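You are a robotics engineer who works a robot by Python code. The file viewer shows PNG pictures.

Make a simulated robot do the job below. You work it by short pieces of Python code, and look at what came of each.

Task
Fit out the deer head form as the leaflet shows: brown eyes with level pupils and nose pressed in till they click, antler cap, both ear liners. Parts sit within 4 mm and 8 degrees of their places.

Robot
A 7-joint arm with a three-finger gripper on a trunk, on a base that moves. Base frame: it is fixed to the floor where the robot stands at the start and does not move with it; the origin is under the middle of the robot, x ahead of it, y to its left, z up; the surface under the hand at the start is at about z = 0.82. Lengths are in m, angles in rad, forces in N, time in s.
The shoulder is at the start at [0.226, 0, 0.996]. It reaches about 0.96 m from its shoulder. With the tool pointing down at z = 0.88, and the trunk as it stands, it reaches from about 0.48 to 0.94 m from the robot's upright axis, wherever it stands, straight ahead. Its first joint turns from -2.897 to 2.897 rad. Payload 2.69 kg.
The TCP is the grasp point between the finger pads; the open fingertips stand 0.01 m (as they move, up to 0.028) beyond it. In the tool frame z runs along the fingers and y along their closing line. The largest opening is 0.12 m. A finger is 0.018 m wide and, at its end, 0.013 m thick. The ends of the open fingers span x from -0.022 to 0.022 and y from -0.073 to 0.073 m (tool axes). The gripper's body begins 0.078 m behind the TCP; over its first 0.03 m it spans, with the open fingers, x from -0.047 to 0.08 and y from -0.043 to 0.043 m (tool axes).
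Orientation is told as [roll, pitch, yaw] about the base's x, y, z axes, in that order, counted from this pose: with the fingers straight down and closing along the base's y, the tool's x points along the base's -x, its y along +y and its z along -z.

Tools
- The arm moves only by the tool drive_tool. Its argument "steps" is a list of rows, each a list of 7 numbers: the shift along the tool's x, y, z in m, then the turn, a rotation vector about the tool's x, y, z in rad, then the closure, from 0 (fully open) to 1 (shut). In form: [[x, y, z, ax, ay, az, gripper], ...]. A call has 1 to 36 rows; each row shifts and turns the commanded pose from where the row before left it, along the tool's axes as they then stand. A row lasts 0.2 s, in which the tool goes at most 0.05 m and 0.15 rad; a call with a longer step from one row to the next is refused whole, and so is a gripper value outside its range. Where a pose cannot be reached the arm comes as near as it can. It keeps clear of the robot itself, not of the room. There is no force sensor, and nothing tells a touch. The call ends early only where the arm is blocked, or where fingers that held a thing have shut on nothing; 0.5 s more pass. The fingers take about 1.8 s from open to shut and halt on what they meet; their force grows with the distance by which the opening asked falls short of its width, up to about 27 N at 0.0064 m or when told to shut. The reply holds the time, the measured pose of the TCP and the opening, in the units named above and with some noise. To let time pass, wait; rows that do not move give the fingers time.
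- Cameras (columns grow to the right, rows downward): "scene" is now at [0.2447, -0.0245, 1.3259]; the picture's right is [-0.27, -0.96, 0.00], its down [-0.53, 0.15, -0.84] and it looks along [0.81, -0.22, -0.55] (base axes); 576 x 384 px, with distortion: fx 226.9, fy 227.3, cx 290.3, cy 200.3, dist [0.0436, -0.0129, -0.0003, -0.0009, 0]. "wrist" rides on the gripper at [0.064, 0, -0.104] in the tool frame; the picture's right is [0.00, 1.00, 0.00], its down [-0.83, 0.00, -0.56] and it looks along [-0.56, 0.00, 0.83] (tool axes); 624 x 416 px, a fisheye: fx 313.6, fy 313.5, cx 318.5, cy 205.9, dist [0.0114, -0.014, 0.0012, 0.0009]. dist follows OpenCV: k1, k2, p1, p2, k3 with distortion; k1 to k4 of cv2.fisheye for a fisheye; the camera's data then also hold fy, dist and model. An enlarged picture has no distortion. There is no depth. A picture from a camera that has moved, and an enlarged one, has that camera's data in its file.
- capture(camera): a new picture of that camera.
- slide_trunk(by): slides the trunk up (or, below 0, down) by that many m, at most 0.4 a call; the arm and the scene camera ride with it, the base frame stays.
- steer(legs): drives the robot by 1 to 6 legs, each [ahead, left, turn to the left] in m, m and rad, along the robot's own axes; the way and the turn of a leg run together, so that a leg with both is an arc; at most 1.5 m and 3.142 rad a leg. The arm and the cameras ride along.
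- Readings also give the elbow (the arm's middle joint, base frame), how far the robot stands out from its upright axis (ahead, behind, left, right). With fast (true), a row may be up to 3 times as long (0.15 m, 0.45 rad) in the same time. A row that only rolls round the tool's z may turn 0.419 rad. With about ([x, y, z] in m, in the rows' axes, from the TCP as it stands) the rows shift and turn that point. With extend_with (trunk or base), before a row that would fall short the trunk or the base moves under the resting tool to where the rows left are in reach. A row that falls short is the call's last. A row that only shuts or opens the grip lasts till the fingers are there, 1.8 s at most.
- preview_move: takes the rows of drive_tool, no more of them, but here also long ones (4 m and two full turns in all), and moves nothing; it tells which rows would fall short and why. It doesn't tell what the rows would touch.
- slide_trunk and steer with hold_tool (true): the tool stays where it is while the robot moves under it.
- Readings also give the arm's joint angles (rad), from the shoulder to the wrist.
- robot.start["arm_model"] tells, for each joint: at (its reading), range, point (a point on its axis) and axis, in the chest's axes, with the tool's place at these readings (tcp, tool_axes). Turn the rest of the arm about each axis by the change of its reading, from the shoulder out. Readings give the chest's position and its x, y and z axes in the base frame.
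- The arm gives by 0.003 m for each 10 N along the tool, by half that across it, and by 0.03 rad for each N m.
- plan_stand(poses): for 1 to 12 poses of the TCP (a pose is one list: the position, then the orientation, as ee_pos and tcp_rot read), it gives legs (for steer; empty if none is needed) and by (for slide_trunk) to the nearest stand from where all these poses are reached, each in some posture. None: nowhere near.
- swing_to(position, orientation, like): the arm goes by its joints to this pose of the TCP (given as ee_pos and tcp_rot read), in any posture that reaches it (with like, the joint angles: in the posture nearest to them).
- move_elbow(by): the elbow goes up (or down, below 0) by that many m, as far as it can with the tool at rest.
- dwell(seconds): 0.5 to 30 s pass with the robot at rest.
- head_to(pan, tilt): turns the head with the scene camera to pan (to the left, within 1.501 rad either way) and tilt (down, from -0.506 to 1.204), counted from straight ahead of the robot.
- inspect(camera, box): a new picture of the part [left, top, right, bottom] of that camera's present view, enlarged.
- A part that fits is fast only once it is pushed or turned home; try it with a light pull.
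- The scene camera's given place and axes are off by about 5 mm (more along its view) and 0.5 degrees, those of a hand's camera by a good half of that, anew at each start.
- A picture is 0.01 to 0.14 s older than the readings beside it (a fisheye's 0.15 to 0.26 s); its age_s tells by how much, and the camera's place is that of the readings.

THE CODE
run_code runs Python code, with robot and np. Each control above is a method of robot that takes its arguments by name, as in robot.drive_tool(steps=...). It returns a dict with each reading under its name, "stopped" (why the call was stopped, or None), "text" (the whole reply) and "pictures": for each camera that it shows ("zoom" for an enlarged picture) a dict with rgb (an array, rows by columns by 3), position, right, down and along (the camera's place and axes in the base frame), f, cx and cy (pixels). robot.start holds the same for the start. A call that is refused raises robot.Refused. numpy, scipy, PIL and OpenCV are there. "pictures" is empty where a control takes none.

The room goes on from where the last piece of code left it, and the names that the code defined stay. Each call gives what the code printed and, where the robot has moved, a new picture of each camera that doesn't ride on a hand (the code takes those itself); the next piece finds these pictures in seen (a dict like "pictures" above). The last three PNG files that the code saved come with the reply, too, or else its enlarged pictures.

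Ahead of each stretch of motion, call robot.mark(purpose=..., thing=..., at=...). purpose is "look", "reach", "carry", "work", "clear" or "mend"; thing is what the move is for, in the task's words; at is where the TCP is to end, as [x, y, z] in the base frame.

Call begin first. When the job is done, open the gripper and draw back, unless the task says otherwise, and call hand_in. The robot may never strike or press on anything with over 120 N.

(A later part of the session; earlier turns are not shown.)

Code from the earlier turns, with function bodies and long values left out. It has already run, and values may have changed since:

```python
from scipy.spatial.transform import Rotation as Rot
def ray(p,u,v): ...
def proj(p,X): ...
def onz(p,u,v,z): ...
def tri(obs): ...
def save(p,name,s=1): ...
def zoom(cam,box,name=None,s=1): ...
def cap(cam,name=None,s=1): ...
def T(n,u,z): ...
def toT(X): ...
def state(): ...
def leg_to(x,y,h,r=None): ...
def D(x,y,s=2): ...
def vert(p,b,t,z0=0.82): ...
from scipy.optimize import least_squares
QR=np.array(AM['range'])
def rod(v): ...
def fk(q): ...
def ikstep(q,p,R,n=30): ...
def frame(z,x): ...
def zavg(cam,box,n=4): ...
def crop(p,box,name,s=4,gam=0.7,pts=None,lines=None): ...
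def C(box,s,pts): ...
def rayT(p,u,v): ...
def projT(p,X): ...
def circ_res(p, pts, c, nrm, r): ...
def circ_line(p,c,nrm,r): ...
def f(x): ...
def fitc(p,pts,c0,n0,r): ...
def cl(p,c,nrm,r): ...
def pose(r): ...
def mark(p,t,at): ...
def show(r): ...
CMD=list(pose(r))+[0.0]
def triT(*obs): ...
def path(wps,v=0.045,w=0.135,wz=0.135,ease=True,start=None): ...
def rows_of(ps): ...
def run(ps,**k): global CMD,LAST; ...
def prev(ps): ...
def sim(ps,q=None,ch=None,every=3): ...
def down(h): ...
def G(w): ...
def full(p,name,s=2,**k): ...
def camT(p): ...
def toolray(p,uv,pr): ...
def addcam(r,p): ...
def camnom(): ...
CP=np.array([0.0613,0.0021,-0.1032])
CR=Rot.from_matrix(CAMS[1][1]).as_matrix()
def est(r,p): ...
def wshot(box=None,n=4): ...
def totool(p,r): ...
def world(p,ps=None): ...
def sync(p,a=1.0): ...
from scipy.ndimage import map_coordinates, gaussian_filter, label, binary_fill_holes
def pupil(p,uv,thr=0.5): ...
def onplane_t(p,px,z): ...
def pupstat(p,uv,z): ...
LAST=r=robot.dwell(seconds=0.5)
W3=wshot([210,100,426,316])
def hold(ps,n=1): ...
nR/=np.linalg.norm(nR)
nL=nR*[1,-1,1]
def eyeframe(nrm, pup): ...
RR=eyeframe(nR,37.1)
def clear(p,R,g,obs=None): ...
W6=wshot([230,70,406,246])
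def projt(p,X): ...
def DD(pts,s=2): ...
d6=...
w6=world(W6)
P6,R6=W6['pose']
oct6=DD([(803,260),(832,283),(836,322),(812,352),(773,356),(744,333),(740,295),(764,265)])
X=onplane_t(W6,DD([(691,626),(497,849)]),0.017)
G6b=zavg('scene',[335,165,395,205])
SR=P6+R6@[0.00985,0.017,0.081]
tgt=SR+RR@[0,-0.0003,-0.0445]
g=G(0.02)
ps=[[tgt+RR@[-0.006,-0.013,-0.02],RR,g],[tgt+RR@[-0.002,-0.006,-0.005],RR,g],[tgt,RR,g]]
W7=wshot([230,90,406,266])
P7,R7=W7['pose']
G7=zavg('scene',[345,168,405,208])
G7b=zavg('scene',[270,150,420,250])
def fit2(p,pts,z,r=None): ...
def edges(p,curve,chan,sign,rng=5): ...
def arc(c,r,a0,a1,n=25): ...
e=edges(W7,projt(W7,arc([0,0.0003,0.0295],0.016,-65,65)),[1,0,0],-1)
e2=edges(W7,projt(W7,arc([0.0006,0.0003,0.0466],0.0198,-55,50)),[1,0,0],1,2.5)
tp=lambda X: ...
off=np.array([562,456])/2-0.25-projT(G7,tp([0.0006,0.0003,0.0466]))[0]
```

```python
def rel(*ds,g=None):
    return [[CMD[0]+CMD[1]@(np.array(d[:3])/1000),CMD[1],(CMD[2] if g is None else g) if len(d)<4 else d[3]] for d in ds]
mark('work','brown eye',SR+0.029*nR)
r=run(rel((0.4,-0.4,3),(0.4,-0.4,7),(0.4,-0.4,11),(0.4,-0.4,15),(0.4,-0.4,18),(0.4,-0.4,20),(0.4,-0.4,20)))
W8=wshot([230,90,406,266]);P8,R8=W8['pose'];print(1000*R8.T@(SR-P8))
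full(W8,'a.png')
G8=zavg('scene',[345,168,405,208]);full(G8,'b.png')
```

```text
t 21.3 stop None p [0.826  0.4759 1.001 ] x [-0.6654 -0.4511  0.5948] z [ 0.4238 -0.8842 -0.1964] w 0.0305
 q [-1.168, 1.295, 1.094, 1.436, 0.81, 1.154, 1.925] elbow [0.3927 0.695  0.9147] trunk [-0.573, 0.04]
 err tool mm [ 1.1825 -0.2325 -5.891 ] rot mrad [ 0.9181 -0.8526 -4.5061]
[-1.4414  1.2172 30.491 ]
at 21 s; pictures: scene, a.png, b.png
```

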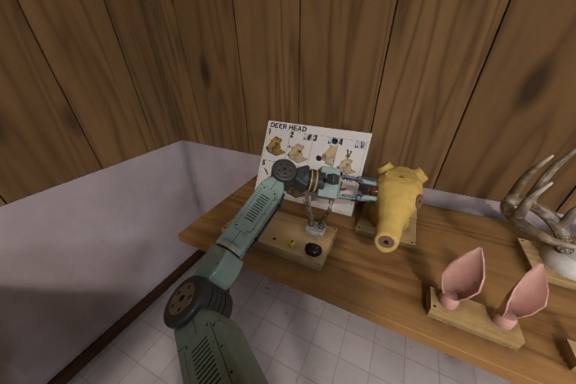

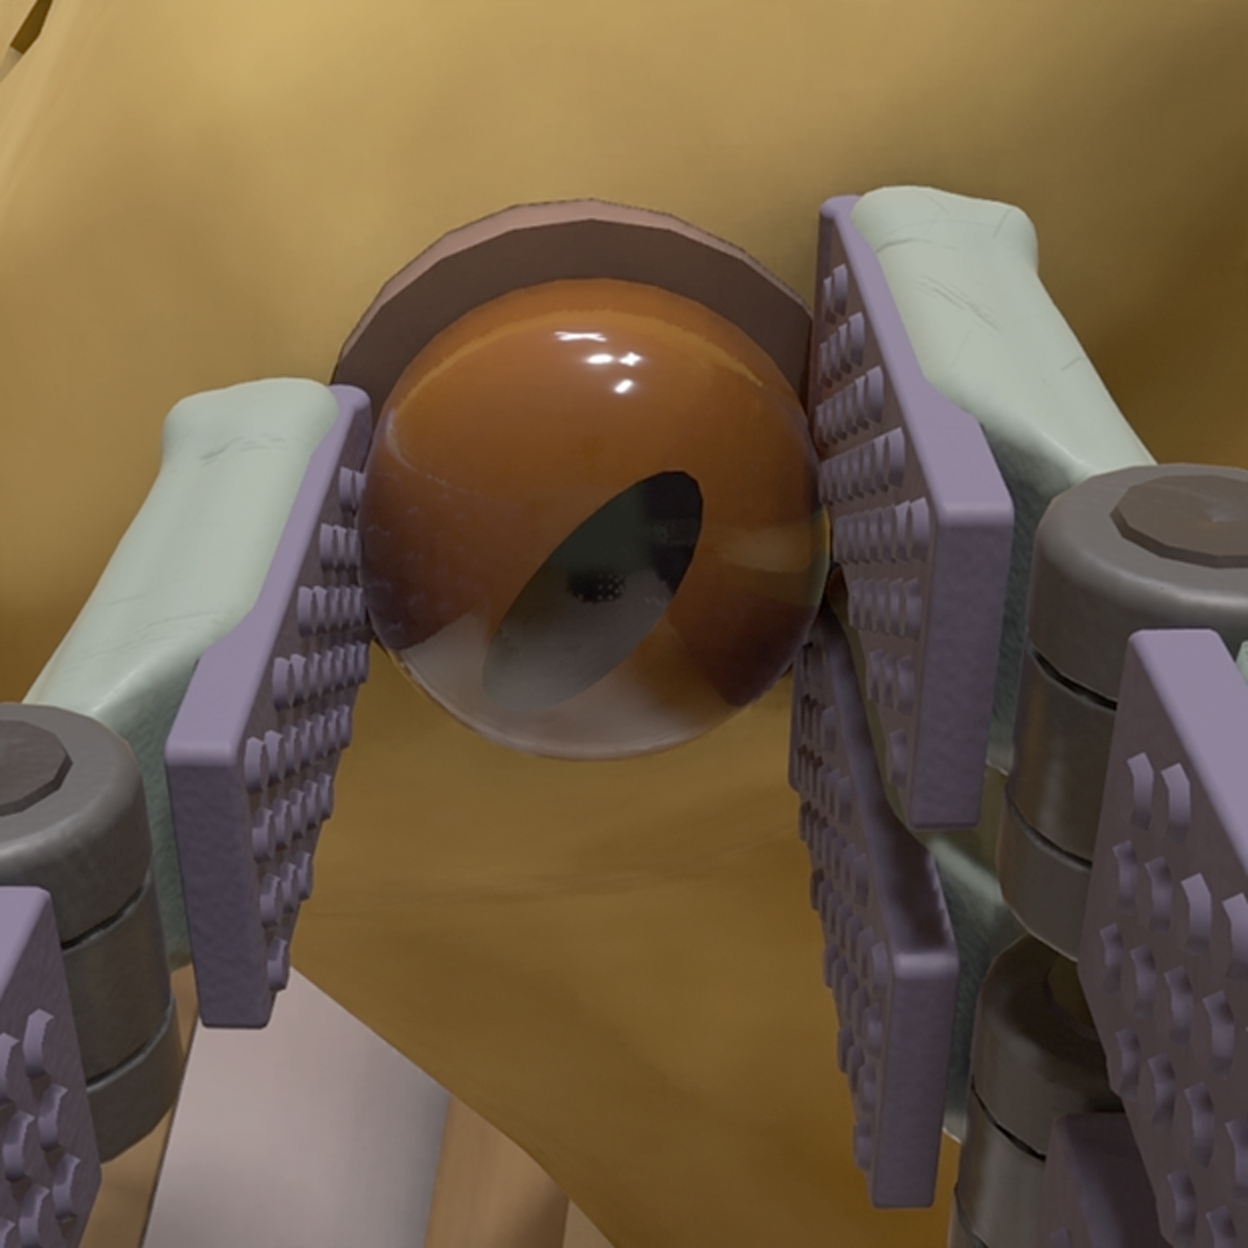

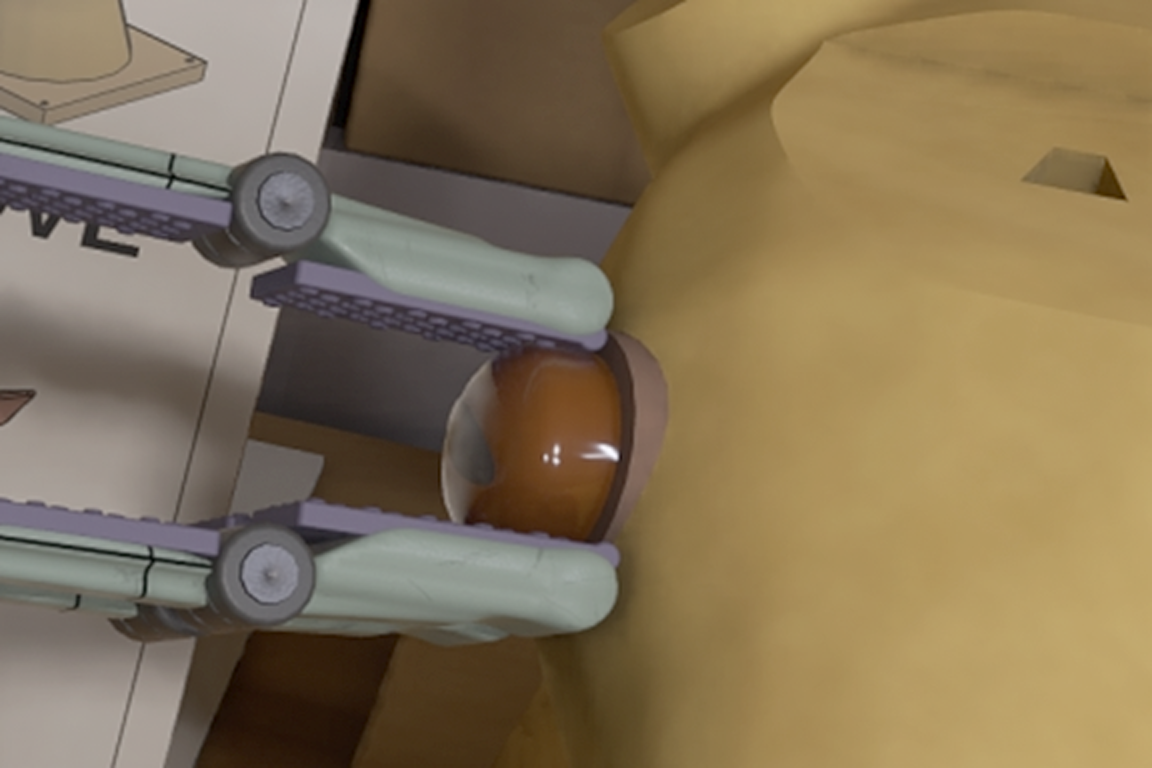

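```python
r=run(rel((0,0,2),(0,0,2),(0.5,0,-4),(0.5,0,-9),(0.5,0,-9),(0.5,0,-9)))
W9=wshot([230,90,406,266]);P9,R9=W9['pose'];print(1000*R9.T@(SR-P9))
G9=zavg('scene',[345,168,405,208]);full(G9,'b.png')
crop(W9,(150,80,450,400),'a.png',3)
```

```text
t 22.6 stop None p [0.8245 0.4812 1.0026] x [-0.6672 -0.4484  0.5948] z [ 0.4215 -0.8856 -0.1948] w 0.0305
 q [-1.178, 1.309, 1.105, 1.428, 0.785, 1.162, 1.937] elbow [0.388  0.693  0.9161] trunk [-0.573, 0.04]
 err tool mm [ 0.2669 -1.1723 -2.5411] rot mrad [ 0.5456  2.2667 -3.7224]
[-1.8082  1.913  35.9619]
at 23 s; pictures: scene, b.png, a.png
```

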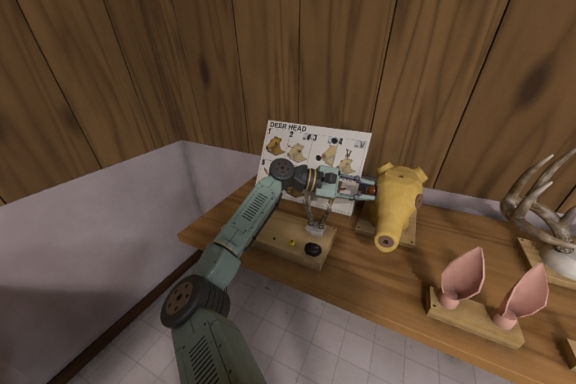

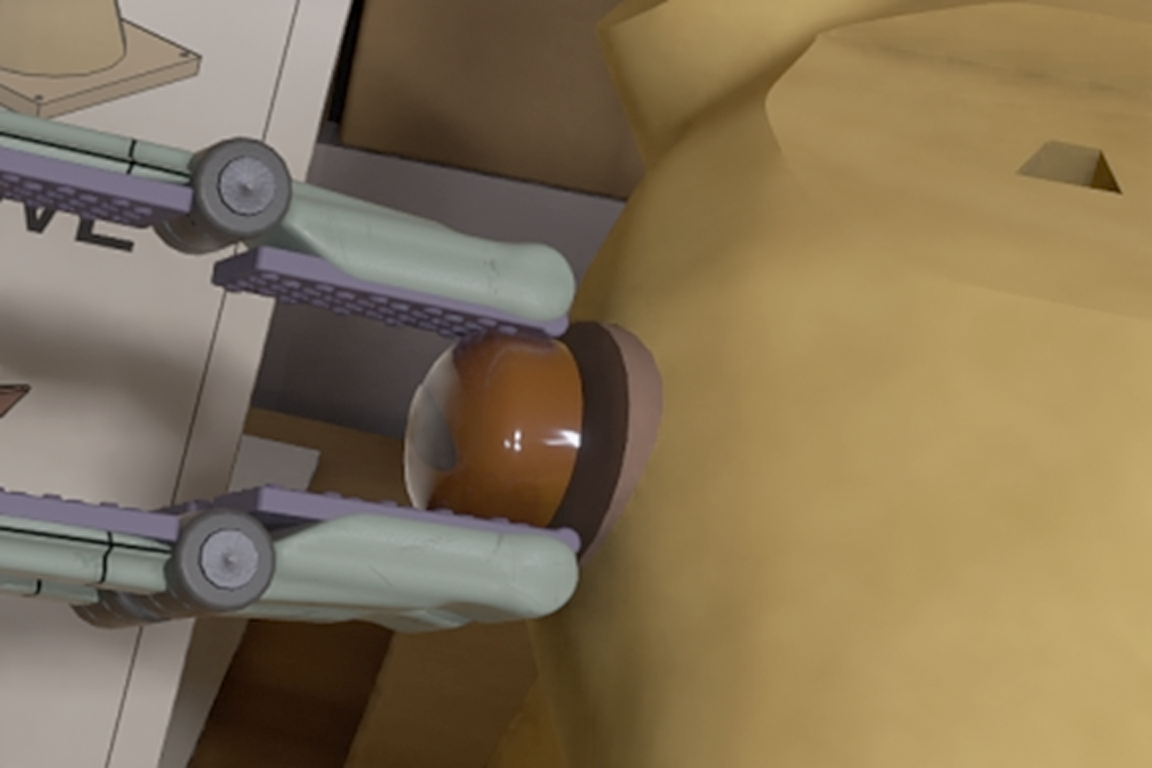

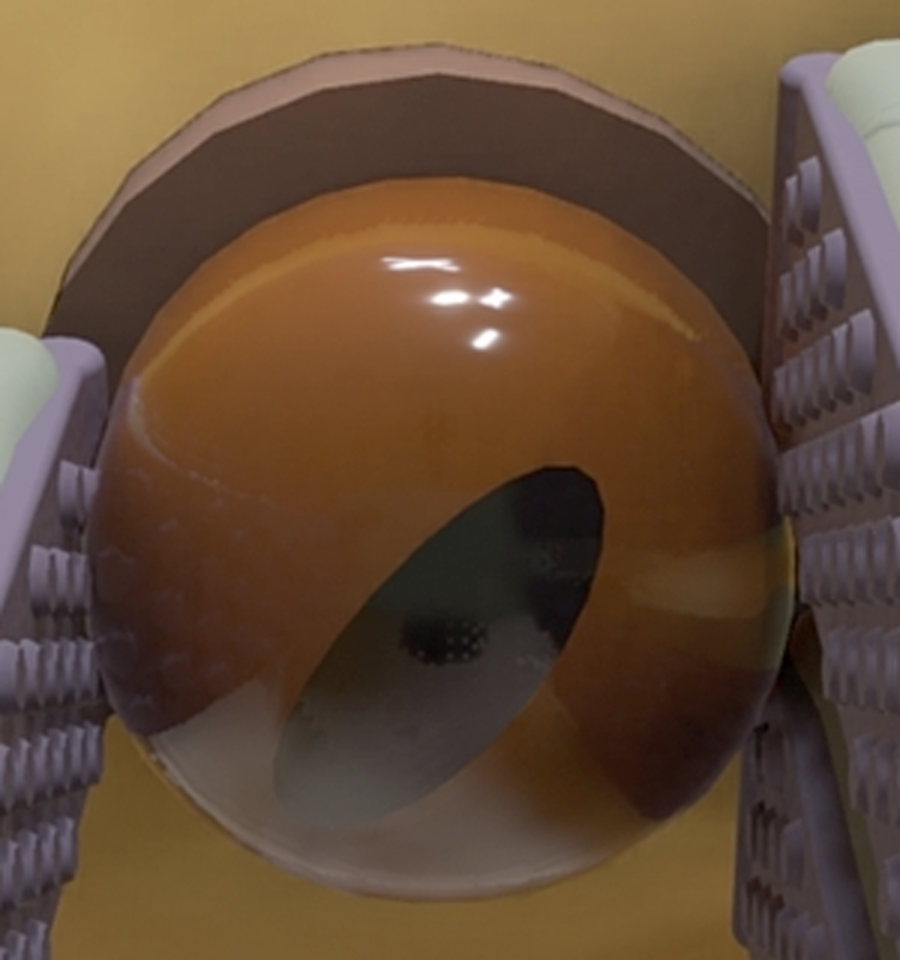

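```python
mark('mend','brown eye',SR+0.029*nR)
r=run(rel((-0.5,0.3,-5),(-0.5,0.3,-9),(-0.5,0.3,-9),(-0.5,0.3,-5),(-0.5,0.3,0),(-0.3,0.2,5),(0,0,9),(0,0,12),(0,0,14),(0,0,14),(0,0,14)))
W10=wshot([230,90,406,266]);P9,R9=W10['pose'];print(1000*R9.T@(SR-P9))
G10=zavg('scene',[345,168,405,208]);full(G10,'b.png')
def gap(W):
    e=edges(W,projt(W,arc([0,0.0003,0.030],0.016,-50,50)),[1,0,0],-1,8)
    a=fit2(W,e,0.030,0.0159)
    e2=edges(W,projt(W,arc([0.0003,0.0003,0.030],0.0198,-45,40)),[1,0,0],1,8)
    b=fit2(W,e2,0.030,0.0198);print('eye',a[0][:2],round(a[1],2),'disc',b[0][:2],round(b[1],2))
gap(W8);gap(W10)
crop(W10,(150,80,450,400),'a.png',3)
```

```text
t 24.9 stop None p [0.8261 0.4763 1.0009] x [-0.6673 -0.4504  0.5932] z [ 0.4242 -0.8845 -0.1943] w 0.0305
 q [-1.169, 1.304, 1.105, 1.435, 0.798, 1.148, 1.932] elbow [0.3917 0.6941 0.9169] trunk [-0.573, 0.04]
 err tool mm [  0.4013  -0.2334 -11.2241] rot mrad [ 2.7315  0.2173 -2.1739]
[-1.415   1.4228 30.398 ]
eye [-0.0084  0.2233] 0.03 disc [-0.0148 -0.0974] 0.24
eye [0.0031 0.2361] 0.03 disc [-0.0411  0.0709] 0.19
at 25 s; pictures: scene, b.png, a.png
```

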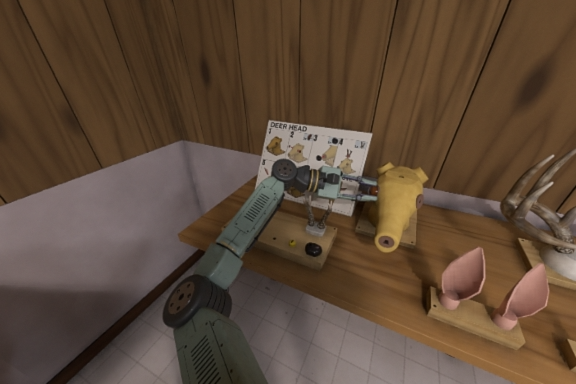

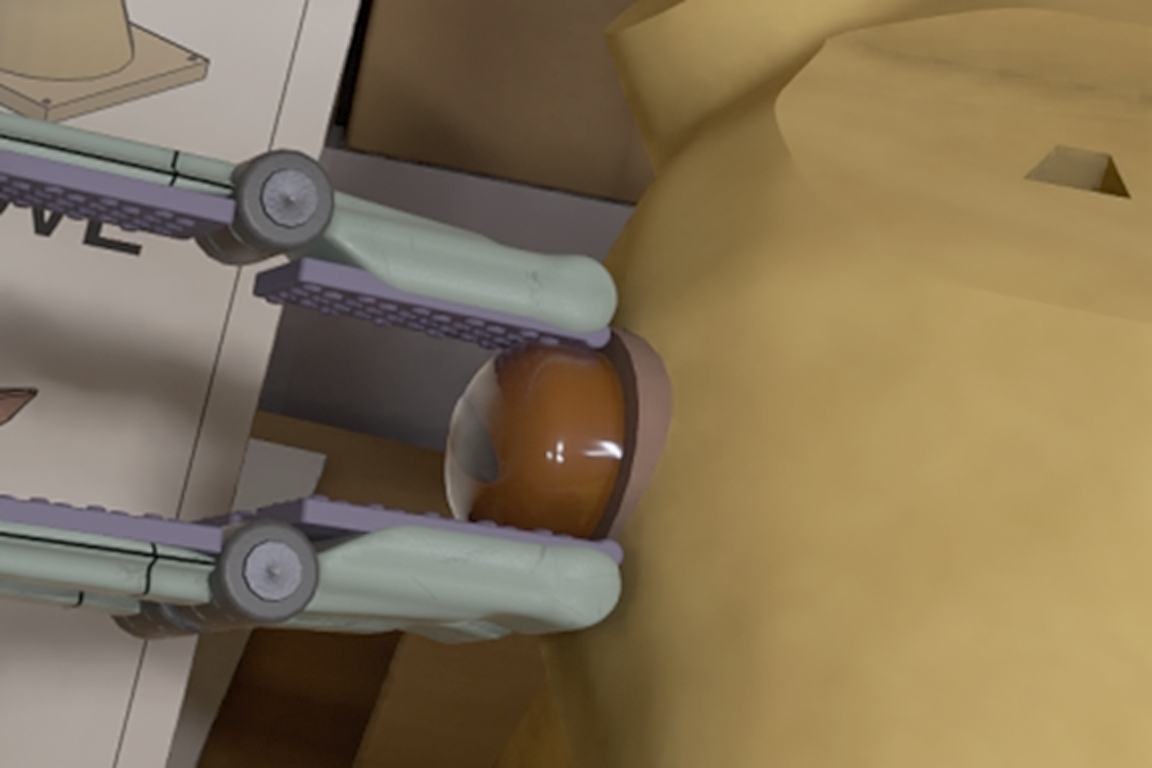

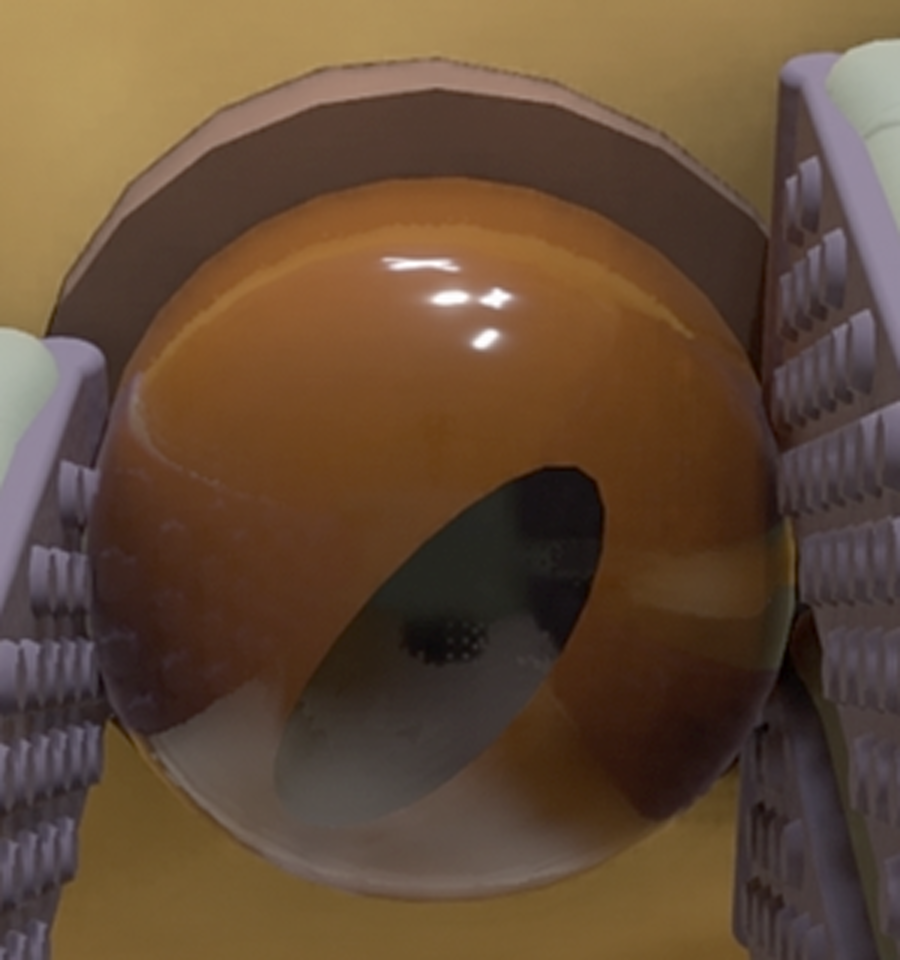

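```python
mark('work','brown eye',SR+0.029*nR)
r=run(rel((0,0,-6),(0,0.3,-11),(0,0.3,-11),(0,0.3,-11)))
W11=wshot([230,90,406,266]);P9,R9=W11['pose'];print(1000*R9.T@(SR-P9));gap(W11)
G11=zavg('scene',[345,168,405,208]);full(G11,'b.png')
```

```text
t 25.8 stop None p [0.8261 0.4763 1.0009] x [-0.6678 -0.4497  0.5932] z [ 0.4233 -0.8849 -0.1943] w 0.0305
 q [-1.173, 1.302, 1.103, 1.435, 0.796, 1.152, 1.932] elbow [0.3897 0.6928 0.9173] trunk [-0.573, 0.04]
 err tool mm [ 0.4013 -0.5334 -0.2241] rot mrad [ 2.1392  0.9989 -1.9785]
[-1.4232  1.3866 30.4142]
eye [0.0032 0.2207] 0.03 disc [-0.0016 -0.0954] 0.24
at 26 s; pictures: scene, b.png
```

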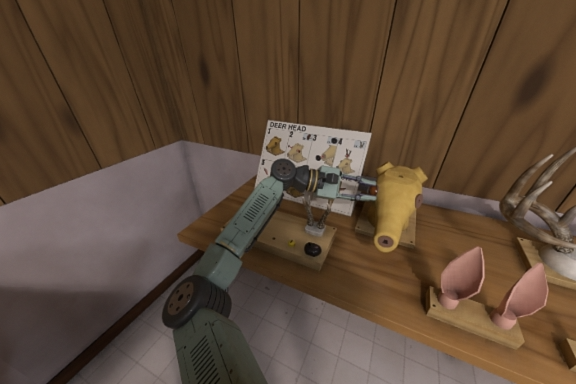

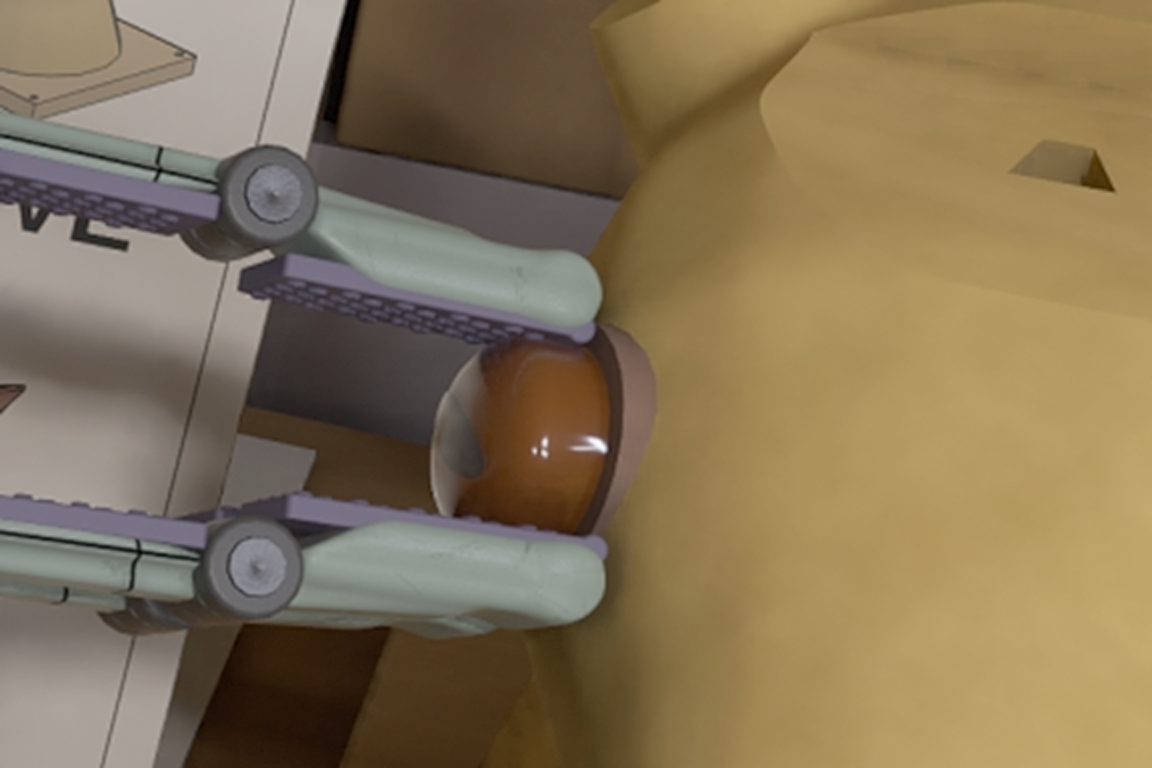

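```python
def tilted(z,h,t=1.0):
    z=np.array(z,float);z/=np.linalg.norm(z);ax=np.cross([0,0,-1.],z);s=np.linalg.norm(ax)
    return rod(ax/max(s,1e-9)*np.arctan2(s,-z[2])*t)@down(h)
print(Rot.from_matrix(tilted(-nR,-117.4).T@RR).magnitude())
SR=P9+R9@[0,0,0.030];print(SR)
E1=np.array([0.6765,0.8225,0.851]);go=G(0.045)
ps0=rel((0,0,2),(0,0,2,go),(0,-1,-8,go),(-2,-10,-24,go))
ps=ps0+path([([0.79,0.56,1.05],tilted(-nR,-100,0.85),go),([0.72,0.70,1.04],tilted(-nR,-20,0.4),go),([0.68,0.81,0.97],tilted(-nR,55,0.05),go),([E1[0],E1[1],0.90],down(72),go)],start=ps0[-1],w=0.145)
prev(ps);qq=sim(ps);print(np.array([clear(*x).min() for x in ps]))
RL=eyeframe(nL,-70);print(RL,Rot.from_matrix(tilted(-nL,84.5).T@RL).magnitude())
SL=SR-[0,0.1149,0]
g=G(0.02)
pre=SL+RL@[0.004,0.006,-0.08]
ps2=path([([0.67,0.80,0.97],down(72),g),([0.65,0.62,1.06],tilted(-nL,74,0.1),g),([0.68,0.40,1.08],tilted(-nL,78,0.45),g),([0.77,0.27,1.07],tilted(-nL,83,0.85),g),(pre,RL,g)],start=ps[-1])
sim(ps2,qq);print(np.array([clear(*x).min() for x in ps2]))
prev(ps[3::4]+ps[-1:]+ps2)
```

```text
0.0006533533700813568
[0.8391 0.4495 0.9954]
30 every row is in reach
0 [0.827 0.474 1.   ] [-1.17  1.3   1.1   1.44  0.8   1.15  1.93] 0.0 elb [0.39  0.692 0.915]
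3 [0.823 0.5   1.012] [-1.18  1.32  1.08  1.38  0.77  1.21  1.95] 0.0 elb [0.388 0.695 0.924]
6 [0.791 0.559 1.05 ] [-1.26  1.54  1.12  1.28  0.72  1.38  1.64] 0.0 elb [0.367 0.713 0.999]
9 [0.765 0.607 1.049] [-1.37  1.67  1.21  1.3   0.72  1.39  1.27] 0.0 elb [0.328 0.724 1.042]
12 [0.745 0.645 1.047] [-1.42  1.81  1.31  1.26  0.71  1.45  0.94] 0.0 elb [0.313 0.718 1.089]
15 [0.728 0.68  1.043] [-1.38  1.93  1.44  1.13  0.7   1.58  0.65] 0.0 elb [0.324 0.702 1.127]
18 [0.713 0.717 1.037] [-1.35  2.01  1.55  1.04  0.73  1.66  0.34] 0.0 elb [0.331 0.691 1.148]
21 [0.699 0.755 1.023] [-1.38  2.05  1.62  1.06  0.8   1.62 -0.  ] 0.0 elb [0.321 0.687 1.162]
24 [0.687 0.789 0.998] [-1.35  2.08  1.72  1.05  0.89  1.62 -0.35] 0.0 elb [0.328 0.682 1.166]
27 [0.679 0.814 0.956] [-1.3   2.08  1.87  1.04  0.94  1.59 -0.72] 0.0 elb [0.344 0.679 1.162]
29 [0.677 0.822 0.9  ] [-1.3   2.06  1.98  1.12  0.95  1.46 -0.94] 0.0 elb [0.343 0.683 1.154]
[0.0008 0.0008 0.0073 0.0144 0.0204 0.0302 0.0343 0.026  0.0205 0.0276 0.0381 0.0281 0.0234 0.0282 0.0369 0.044  0.0496 0.0537 0.0565 0.0625 0.0724
 0.0843 0.0965 0.1074 0.1182 0.13   0.1407 0.15   0.1425 0.1427]
[[-0.229   0.8769  0.4227]
 [ 0.3141 -0.3444  0.8847]
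 [ 0.9214  0.3353 -0.1966]] 0.0006533533700814826
0 [0.675 0.82  0.92 ] [-1.31  2.08  1.94  1.11  0.96  1.5  -0.94] 0.0 elb [0.341 0.681 1.159]
3 [0.662 0.751 1.012] [-1.42  2.13  1.6   1.3   1.07  1.66 -1.17] 0.0001 elb [0.306 0.677 1.186]
6 [0.65  0.631 1.058] [-1.45  2.14  1.31  1.59  1.11  1.76 -1.55] 0.0 elb [0.295 0.673 1.197]
9 [0.659 0.504 1.074] [-1.24  2.14  1.16  1.83  1.28  1.87 -2.01] 0.0 elb [0.351 0.649 1.203]
12 [0.686 0.381 1.08 ] [-0.8   2.16  1.29  1.83  1.47  2.01 -2.36] 0.0233 elb [0.453 0.568 1.205]
15 [0.752 0.281 1.073] [-0.27  2.16  1.75  1.6   1.72  2.01 -2.46] 0.0778 elb [0.526 0.427 1.192]
18 [0.81  0.263 1.017] [ 0.04  2.16  2.23  1.44  1.87  2.01 -2.53] 0.0259 elb [0.535 0.34  1.179]
[0.1417 0.1418 0.1338 0.1071 0.0833 0.0733 0.0726 0.0778 0.0768 0.0852 0.1067 0.1362 0.1202 0.0925 0.0703 0.0573 0.0491 0.0297 0.0317]
27 would fall short: row 21, 22, 23, 24, 25, 26, 27 (row 21: joint 2, 6 at its end (1 is at the shoulder); short by 0.035 m and 0.105 rad; another posture of the arm reaches the last pose; with extend_with the robot looks for a place from which the rows are in reach)
at 26 s; pictures: scene
```

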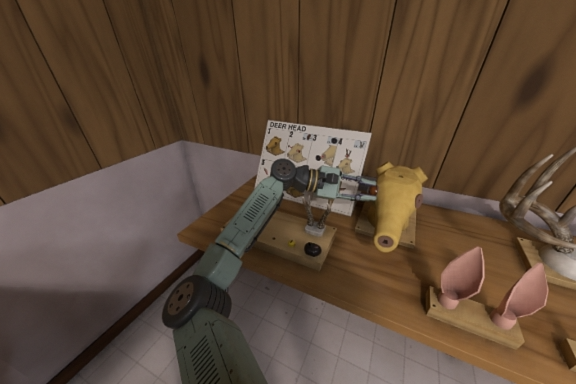

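```python
CH=toT(np.array(LAST['chest position']));print(CH)
def ikq3(p,R,q3,seed,ch=None):
    ch=CH if ch is None else ch
    idx=[0,1,3,4,5,6]
    def f(x):
        q=np.insert(x,2,q3);P,Rm,_,_=fk(q);return np.r_[p-ch-P,0.3*Rot.from_matrix(R@Rm.T).as_rotvec()]
    s=least_squares(f,np.array(seed,float)[idx]);q=np.insert(s.x,2,q3)
    return q,np.linalg.norm(s.fun),np.minimum(q-QR[:,0],QR[:,1]-q).min()
def lin(qa,qb,pr=False,ch=None):
    ch=CH if ch is None else ch
    A=fk(qa)[0];B=fk(qb)[0];dev=0;low=0
    for t in np.linspace(0,1,11):
        P,Rm,pts,_=fk(qa+(qb-qa)*t);s=np.clip((P-A)@(B-A)/((B-A)@(B-A)),0,1);dev=max(dev,np.linalg.norm(P-A-s*(B-A)));low=min(low,P[2]-min(A[2],B[2]))
        if pr: print(round(t,1),np.round(P+ch,3),'z',np.round(Rm[:,2],2),'elb',np.round(pts[3]+ch,3),'wr',np.round(pts[5]+ch,3),round(clear(P+ch,Rm,G(0.045)).min(),3))
    return round(dev,3),round(low,3)
qn=np.array(LAST['joint angles'])
pa=SR+RR@[-0.004,-0.03,-0.075];qa,_=ikstep(qn,pa-CH,RR);print(pa,qa)
for p,z in [([0.6765,0.8225,0.95],[0,0,-1]),([0.69,0.80,1.0],[0.25,0.25,-1]),([0.70,0.78,1.04],[0.5,0.3,-1]),([0.72,0.74,1.08],[0.7,0.2,-1])]:
    for q3 in (-0.6,-0.9,-1.2):
        qb,e,m=ikq3(np.array(p),tilted(z,60),q3,[-0.3,1.6,0,1.2,-1,1.7,0]);print(p,z,q3,np.round(qb,2),round(e,4),round(m,2),lin(qa,qb))
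for q3 in (-1.0,-1.3,-1.6,-1.9):
    qb,e,m=ikq3(SL+0.03*nL,RL,q3,[1.2,1.3,0,1.4,-0.8,1.15,-1.6]);print(np.round(qb,2),e,m,fk(qb)[2][3]+CH)
```

```text
[0.1258 0.3801 0.9958]
[0.8284 0.5212 1.0312] [-1.1604  1.3678  1.0492  1.2889  0.7466  1.2676  1.9661]
[0.6765, 0.8225, 0.95] [0, 0, -1] -0.6 [-0.48  1.43 -0.6   1.04 -2.33  2.26  0.12] 0.0 -0.25 (np.float64(0.438), 0)
[0.6765, 0.8225, 0.95] [0, 0, -1] -0.9 [-0.36  1.55 -0.9   1.04 -1.98  2.12  0.23] 0.0 -0.12 (np.float64(0.481), 0)
[0.6765, 0.8225, 0.95] [0, 0, -1] -1.2 [-0.27  1.7  -1.2   1.04 -1.65  1.95  0.27] 0.0 0.05 (np.float64(0.532), 0)
[0.69, 0.8, 1.0] [0.25, 0.25, -1] -0.6 [-0.32  1.38 -0.6   1.42 -2.31  2.16  0.19] 0.0 -0.15 (np.float64(0.43), 0)
[0.69, 0.8, 1.0] [0.25, 0.25, -1] -0.9 [-0.14  1.54 -0.9   1.42 -1.97  1.95  0.33] 0.0 0.05 (np.float64(0.482), 0)
[0.69, 0.8, 1.0] [0.25, 0.25, -1] -1.2 [-0.01  1.77 -1.2   1.42 -1.64  1.7   0.39] 0.0 0.31 (np.float64(0.554), 0)
[0.7, 0.78, 1.04] [0.5, 0.3, -1] -0.6 [-0.28  1.39 -0.6   1.56 -2.45  2.15  0.14] 0.0 -0.14 (np.float64(0.424), 0)
[0.7, 0.78, 1.04] [0.5, 0.3, -1] -0.9 [-0.08  1.58 -0.9   1.56 -2.07  1.94  0.34] 0.0 0.07 (np.float64(0.479), 0)
[0.7, 0.78, 1.04] [0.5, 0.3, -1] -1.2 [ 0.08  1.85 -1.2   1.56 -1.73  1.64  0.44] 0.0 0.31 (np.float64(0.554), 0)
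[0.72, 0.74, 1.08] [0.7, 0.2, -1] -0.6 [-0.25  1.44 -0.6   1.58 -2.58  2.21  0.01] 0.0 -0.21 (np.float64(0.403), 0)
[0.72, 0.74, 1.08] [0.7, 0.2, -1] -0.9 [-0.03  1.65 -0.9   1.58 -2.16  2.01  0.25] 0.0 0.0 (np.float64(0.463), 0)
[0.72, 0.74, 1.08] [0.7, 0.2, -1] -1.2 [ 0.14  1.94 -1.2   1.58 -1.78  1.69  0.39] 0.0 0.22 (np.float64(0.543), 0)
[ 1.12  1.22 -1.    1.49 -0.95  1.17 -1.26] 2.853202435000286e-15 0.8355308535603432 [0.4023 0.083  0.8891]
[ 1.23  1.45 -1.3   1.49 -0.57  1.   -1.47] 6.56176930970538e-15 0.716860579745648 [0.3788 0.0542 0.9609]
[ 1.26  1.72 -1.6   1.49 -0.09  0.91 -1.78] 6.051260142615471e-09 0.4439771407619846 [0.3685 0.0519 1.0484]
[ 1.21  1.98 -1.9   1.49  0.4   0.95 -2.11] 1.5015853044788293e-10 0.18575020029279066 [0.3751 0.0783 1.1281]
at 26 s; pictures: none, as the robot has not moved
```

```python
EARP=np.array([[0.6835,0.15,1.01],[0.6835,0.235,1.01],[0.68,0.125,0.98],[0.672,0.172,0.98],[0.68,0.11,0.945],[0.66,0.178,0.945]])
def segd(a,b,X):
    t=np.clip((X-a)@(b-a)/((b-a)@(b-a)),0,1);return np.linalg.norm(X-a-np.outer(t,b-a),axis=1)
for n0,u0 in [(-0.05,0.05),(-0.08,0.05),(-0.05,-0.05),(0,-0.1),(-0.06,-0.1),(-0.12,0.1)]:
    ch=np.array([n0+0.1258,u0,0.9958])
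    for q3 in (1.6,1.9,2.2):
        qb,e,m=ikq3(SL+0.03*nL,RL,q3,[-0.7,2,0,1.2,2.2,1.4,-2.3],ch);pts=fk(qb)[2]+ch
        print(n0,u0,np.round(qb,2),round(e,4),round(m,2),np.round(pts[3],3),round(segd(pts[4],pts[5],EARP).min(),3))
```

```text
-0.05 0.05 [-0.89  1.73  1.6   1.58  2.77  1.81 -2.  ] 0.0 0.09 [0.428 0.303 1.053] 0.041
-0.05 0.05 [-0.83  2.01  1.9   1.58  2.44  1.66 -2.25] 0.0 0.15 [0.423 0.272 1.14 ] 0.057
-0.05 0.05 [-0.71  2.22  2.2   1.58  2.21  1.49 -2.41] 0.0 -0.06 [0.422 0.222 1.198] 0.067
-0.08 0.05 [-0.81  1.71  1.6   1.45  2.79  1.75 -1.97] 0.0 0.07 [0.416 0.285 1.046] 0.041
-0.08 0.05 [-0.77  1.96  1.9   1.45  2.48  1.63 -2.19] 0.0 0.2 [0.412 0.26  1.123] 0.056
-0.08 0.05 [-0.65  2.16  2.2   1.45  2.23  1.48 -2.34] 0.0 0.01 [0.41  0.217 1.177] 0.066
-0.05 -0.05 [-1.02  1.72  1.6   1.51  2.79  1.6  -1.95] 0.0 0.07 [0.392 0.235 1.049] 0.046
-0.05 -0.05 [-0.97  1.98  1.9   1.51  2.51  1.48 -2.18] 0.0 0.18 [0.392 0.207 1.13 ] 0.06
-0.05 -0.05 [-0.85  2.18  2.2   1.51  2.3   1.32 -2.35] 0.0 -0.02 [0.399 0.162 1.186] 0.069
0 -0.1 [-1.21  1.74  1.6   1.64  2.77  1.55 -1.96] 0.0 0.09 [0.386 0.219 1.056] 0.049
0 -0.1 [-1.15  2.04  1.9   1.64  2.52  1.41 -2.22] 0.0 0.13 [0.39  0.184 1.148] 0.063
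0 -0.1 [-1.02  2.25  2.2   1.64  2.34  1.25 -2.41] 0.0 -0.09 [0.404 0.134 1.207] 0.072
-0.06 -0.1 [-1.04  1.71  1.6   1.39  2.8   1.47 -1.9 ] 0.0 0.06 [0.377 0.19  1.044] 0.05
-0.06 -0.1 [-1.    1.94  1.9   1.39  2.55  1.37 -2.12] 0.0 0.22 [0.378 0.167 1.116] 0.061
-0.06 -0.1 [-0.89  2.13  2.2   1.39  2.34  1.23 -2.29] 0.0 0.04 [0.387 0.128 1.169] 0.069
-0.12 0.1 [-0.63  1.69  1.6   1.26  2.82  1.75 -1.95] 0.0 0.05 [0.415 0.283 1.039] 0.04
-0.12 0.1 [-0.59  1.9   1.9   1.26  2.5   1.65 -2.13] 0.0 0.26 [0.41  0.265 1.102] 0.053
-0.12 0.1 [-0.5   2.07  2.2   1.26  2.24  1.52 -2.27] 0.0 0.09 [0.406 0.231 1.15 ] 0.062
at 26 s; pictures: none, as the robot has not moved
```

```python
ps0=rel((0,0,2),(0,0,2,go),(0,-3,-8,go),(-1,-13,-24,go))
ps=path([([0.79,0.56,1.055],tilted(-nR,-100,0.85),go),([0.72,0.70,1.04],tilted(-nR,-20,0.4),go),([0.68,0.81,0.97],tilted(-nR,55,0.05),go),([E1[0],E1[1],0.90],down(72),go)],start=ps0[-1],w=0.145)
mark('clear','brown eye',ps[1][0])
r=run(ps0+ps[:2])
mark('reach','second brown eye',E1+[0,0,0.03])
r=run(hold(ps[2:],2))
W12=wshot([230,90,406,266]);full(W12,'a.png')
G12=zavg('scene',[270,150,420,250]);full(G12,'b.png')
```

```text
t 27.9 stop None p [0.8017 0.5378 1.0453] x [-0.506  -0.5073  0.6976] z [ 0.4189 -0.8515 -0.3154] w 0.0442
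 q [-1.232, 1.466, 1.086, 1.326, 0.744, 1.314, 1.731] elbow [0.372  0.7104 0.9739] trunk [-0.573, 0.04]
 err tool mm [ 0.5922  0.2497 -0.9865] rot mrad [ 0.5336 -4.3042 -5.0596]
t 33.1 stop None p [0.6758 0.8239 0.9002] x [ 0.3046  0.9525 -0.004 ] z [-0.0069 -0.002  -1.    ] w 0.0442
 q [-1.33, 1.953, 1.778, 1.11, 1.138, 1.571, -0.997] elbow [0.3382 0.6986 1.1251] trunk [-0.573, 0.04]
 err tool mm [ 1.0739 -1.1195 -0.2   ] rot mrad [ 5.9906 -4.014  -4.6539]
at 33 s; pictures: scene, a.png, b.png
```

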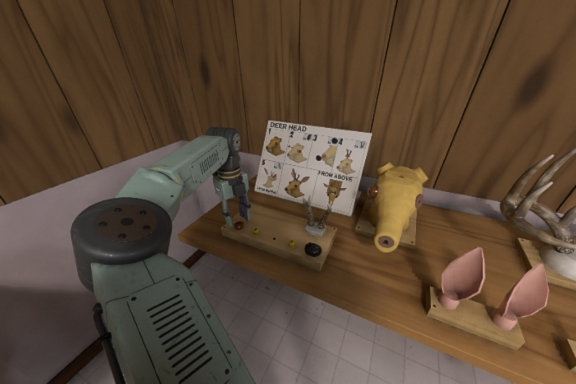

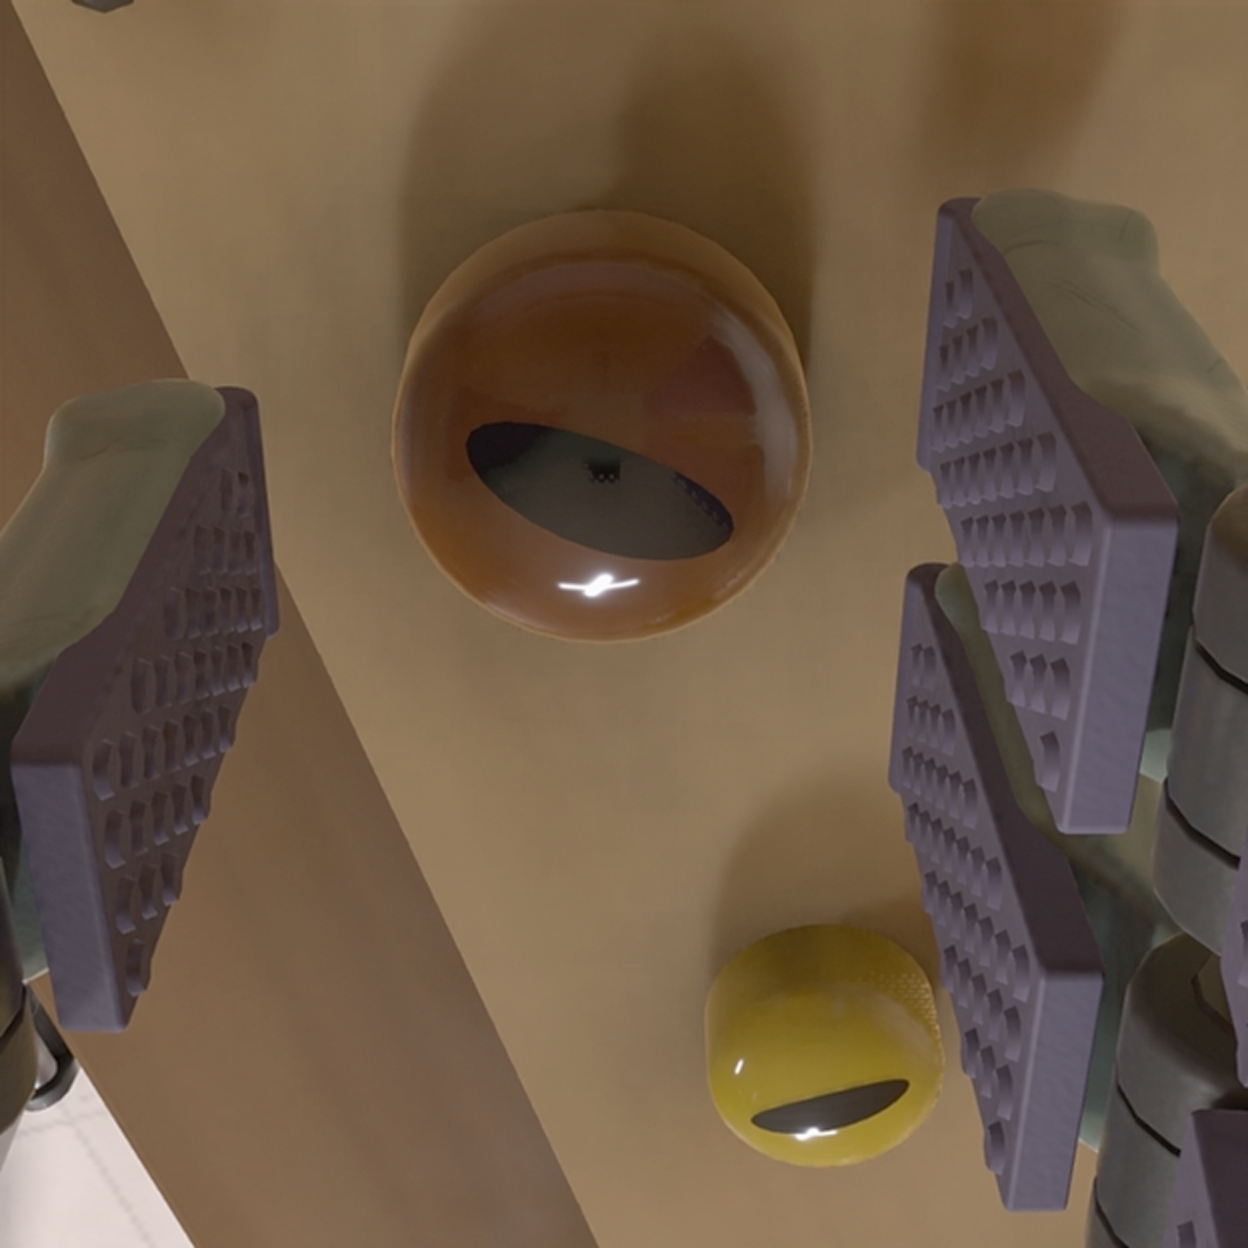

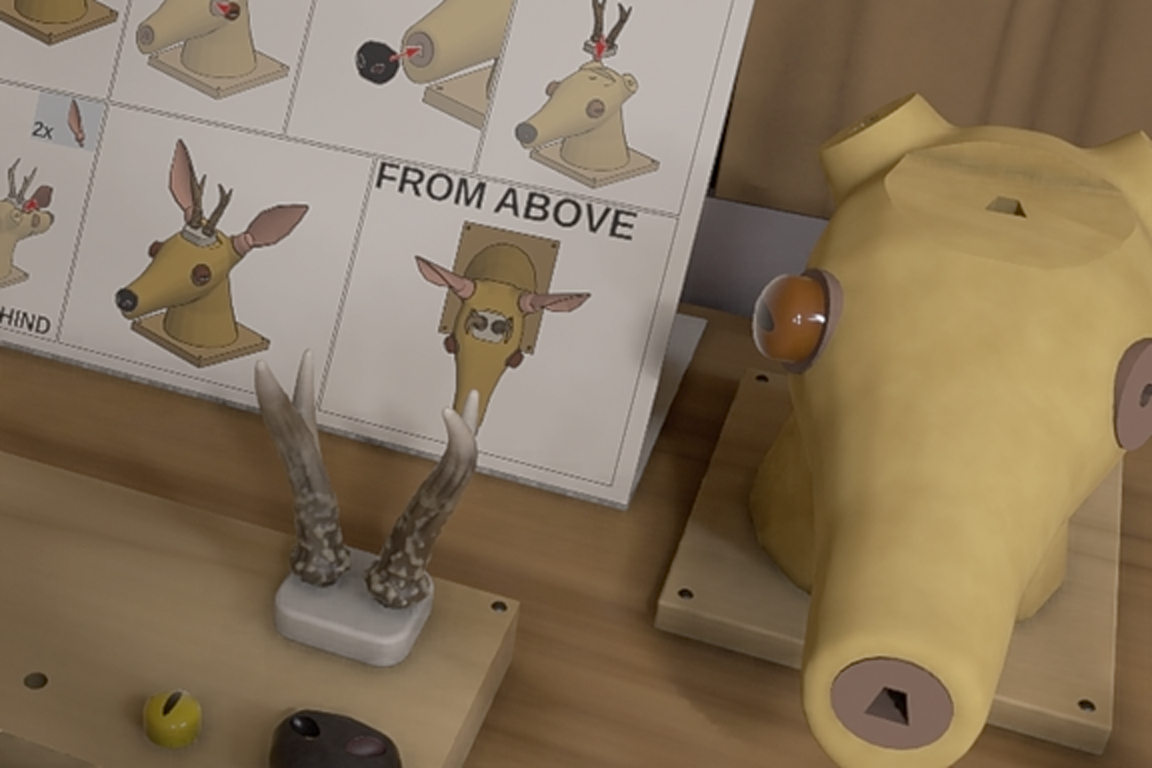

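```python
P,R=W12['pose'];print(P,R[:,2])
print(pupstat(W12,(600,495),P[2]-0.865))
for dz in (-0.001,0,0.001):
    z=P[2]-0.851+dz
    print(z,fit2(W12,DD([(600,210),(520,226),(455,270),(412,345)][:3]+[(690,228),(755,275),(792,340)]),z,0.0159), np.linalg.norm(np.diff(onplane_t(W12,DD([(391,435),(812,435)]),z-0.007),axis=0)))
print(np.linalg.norm(np.diff(onplane_t(W3,DD([(430,293),(779.5,293)]),W3['pose'][0][2]-0.858),axis=0)))
X=onplane_t(W12,DD([(468,441),(733,532)]),0.036);print(np.degrees(np.arctan2(*(X[0]-X[1])[[1,0]])))
```

```text
[0.6752 0.8245 0.9009] [-0.006  -0.0012 -1.    ]
(array([-0.002 ,  0.0004,  0.0359]), array([0.0082, 0.0204]), np.float64(-68.63356944600126))
0.04886556859288482 (array([-1.3031,  0.6659, 17.    ]), np.float64(0.09257251571672354)) 0.03153069366516941
0.049865568592884824 (array([-1.5904,  0.6823, 17.    ]), np.float64(0.0749596823800306)) 0.03174804843771132
0.050865568592884824 (array([-1.8776,  0.6988, 17.    ]), np.float64(0.05968724191468383)) 0.03196540321025324
0.031809497067894585
-69.83927546924741
at 33 s; pictures: none, as the robot has not moved
```

```python
pg=CMD[0]+CMD[1]@[-0.0018,0.0005,0.020];Rg=CMD[1]@rod([-0.003,0.002,0]);g=G(0.02)
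r=run(hold(path([(pg,Rg,G(0.041))],v=0.011))+[[pg,Rg,g]])
W13=wshot([230,90,406,266]);print(pupstat(W13,(595,590),0.0155))
assert 0.028<r['grip_width']<0.033
mark('carry','second brown eye',SL+0.03*nL)
ps=[[pg+[0,0,k],Rg,g] for k in (0.006,0.018)]
ps+=path([([0.665,0.78,0.98],down(73),g),([0.645,0.70,1.03],tilted(-nL,75,0.1),g)],start=ps[-1])
r=run(ps)
W14=wshot([230,90,406,266]);full(W14,'a.png')
```

```text
t 34.8 stop None p [0.6748 0.8216 0.8814] x [0.3055 0.9522 0.004 ] z [ 0.0022  0.0035 -1.    ] w 0.0303
 q [-1.346, 1.934, 1.787, 1.155, 1.154, 1.527, -1.019] elbow [0.3332 0.7063 1.1195] trunk [-0.573, 0.04]
 err tool mm [ 0.3796 -1.827  -1.4047] rot mrad [ 2.011   2.0073 -3.6589]
(array([ 0.0023, -0.0033,  0.0155]), array([0.0052, 0.0136]), np.float64(-81.51944490415897))
t 37.0 stop None p [0.6412 0.6998 1.033 ] x [0.2593 0.9575 0.1267] z [ 0.0543  0.1165 -0.9917] w 0.0303
 q [-1.475, 1.967, 1.258, 1.536, 1.297, 1.838, -1.456] elbow [0.2899 0.7038 1.1443] trunk [-0.573, 0.04]
 err tool mm [-0.8021 -3.5727 -3.2277] rot mrad [ 2.6862 -8.0621  4.1743]
at 37 s; pictures: scene, a.png
```

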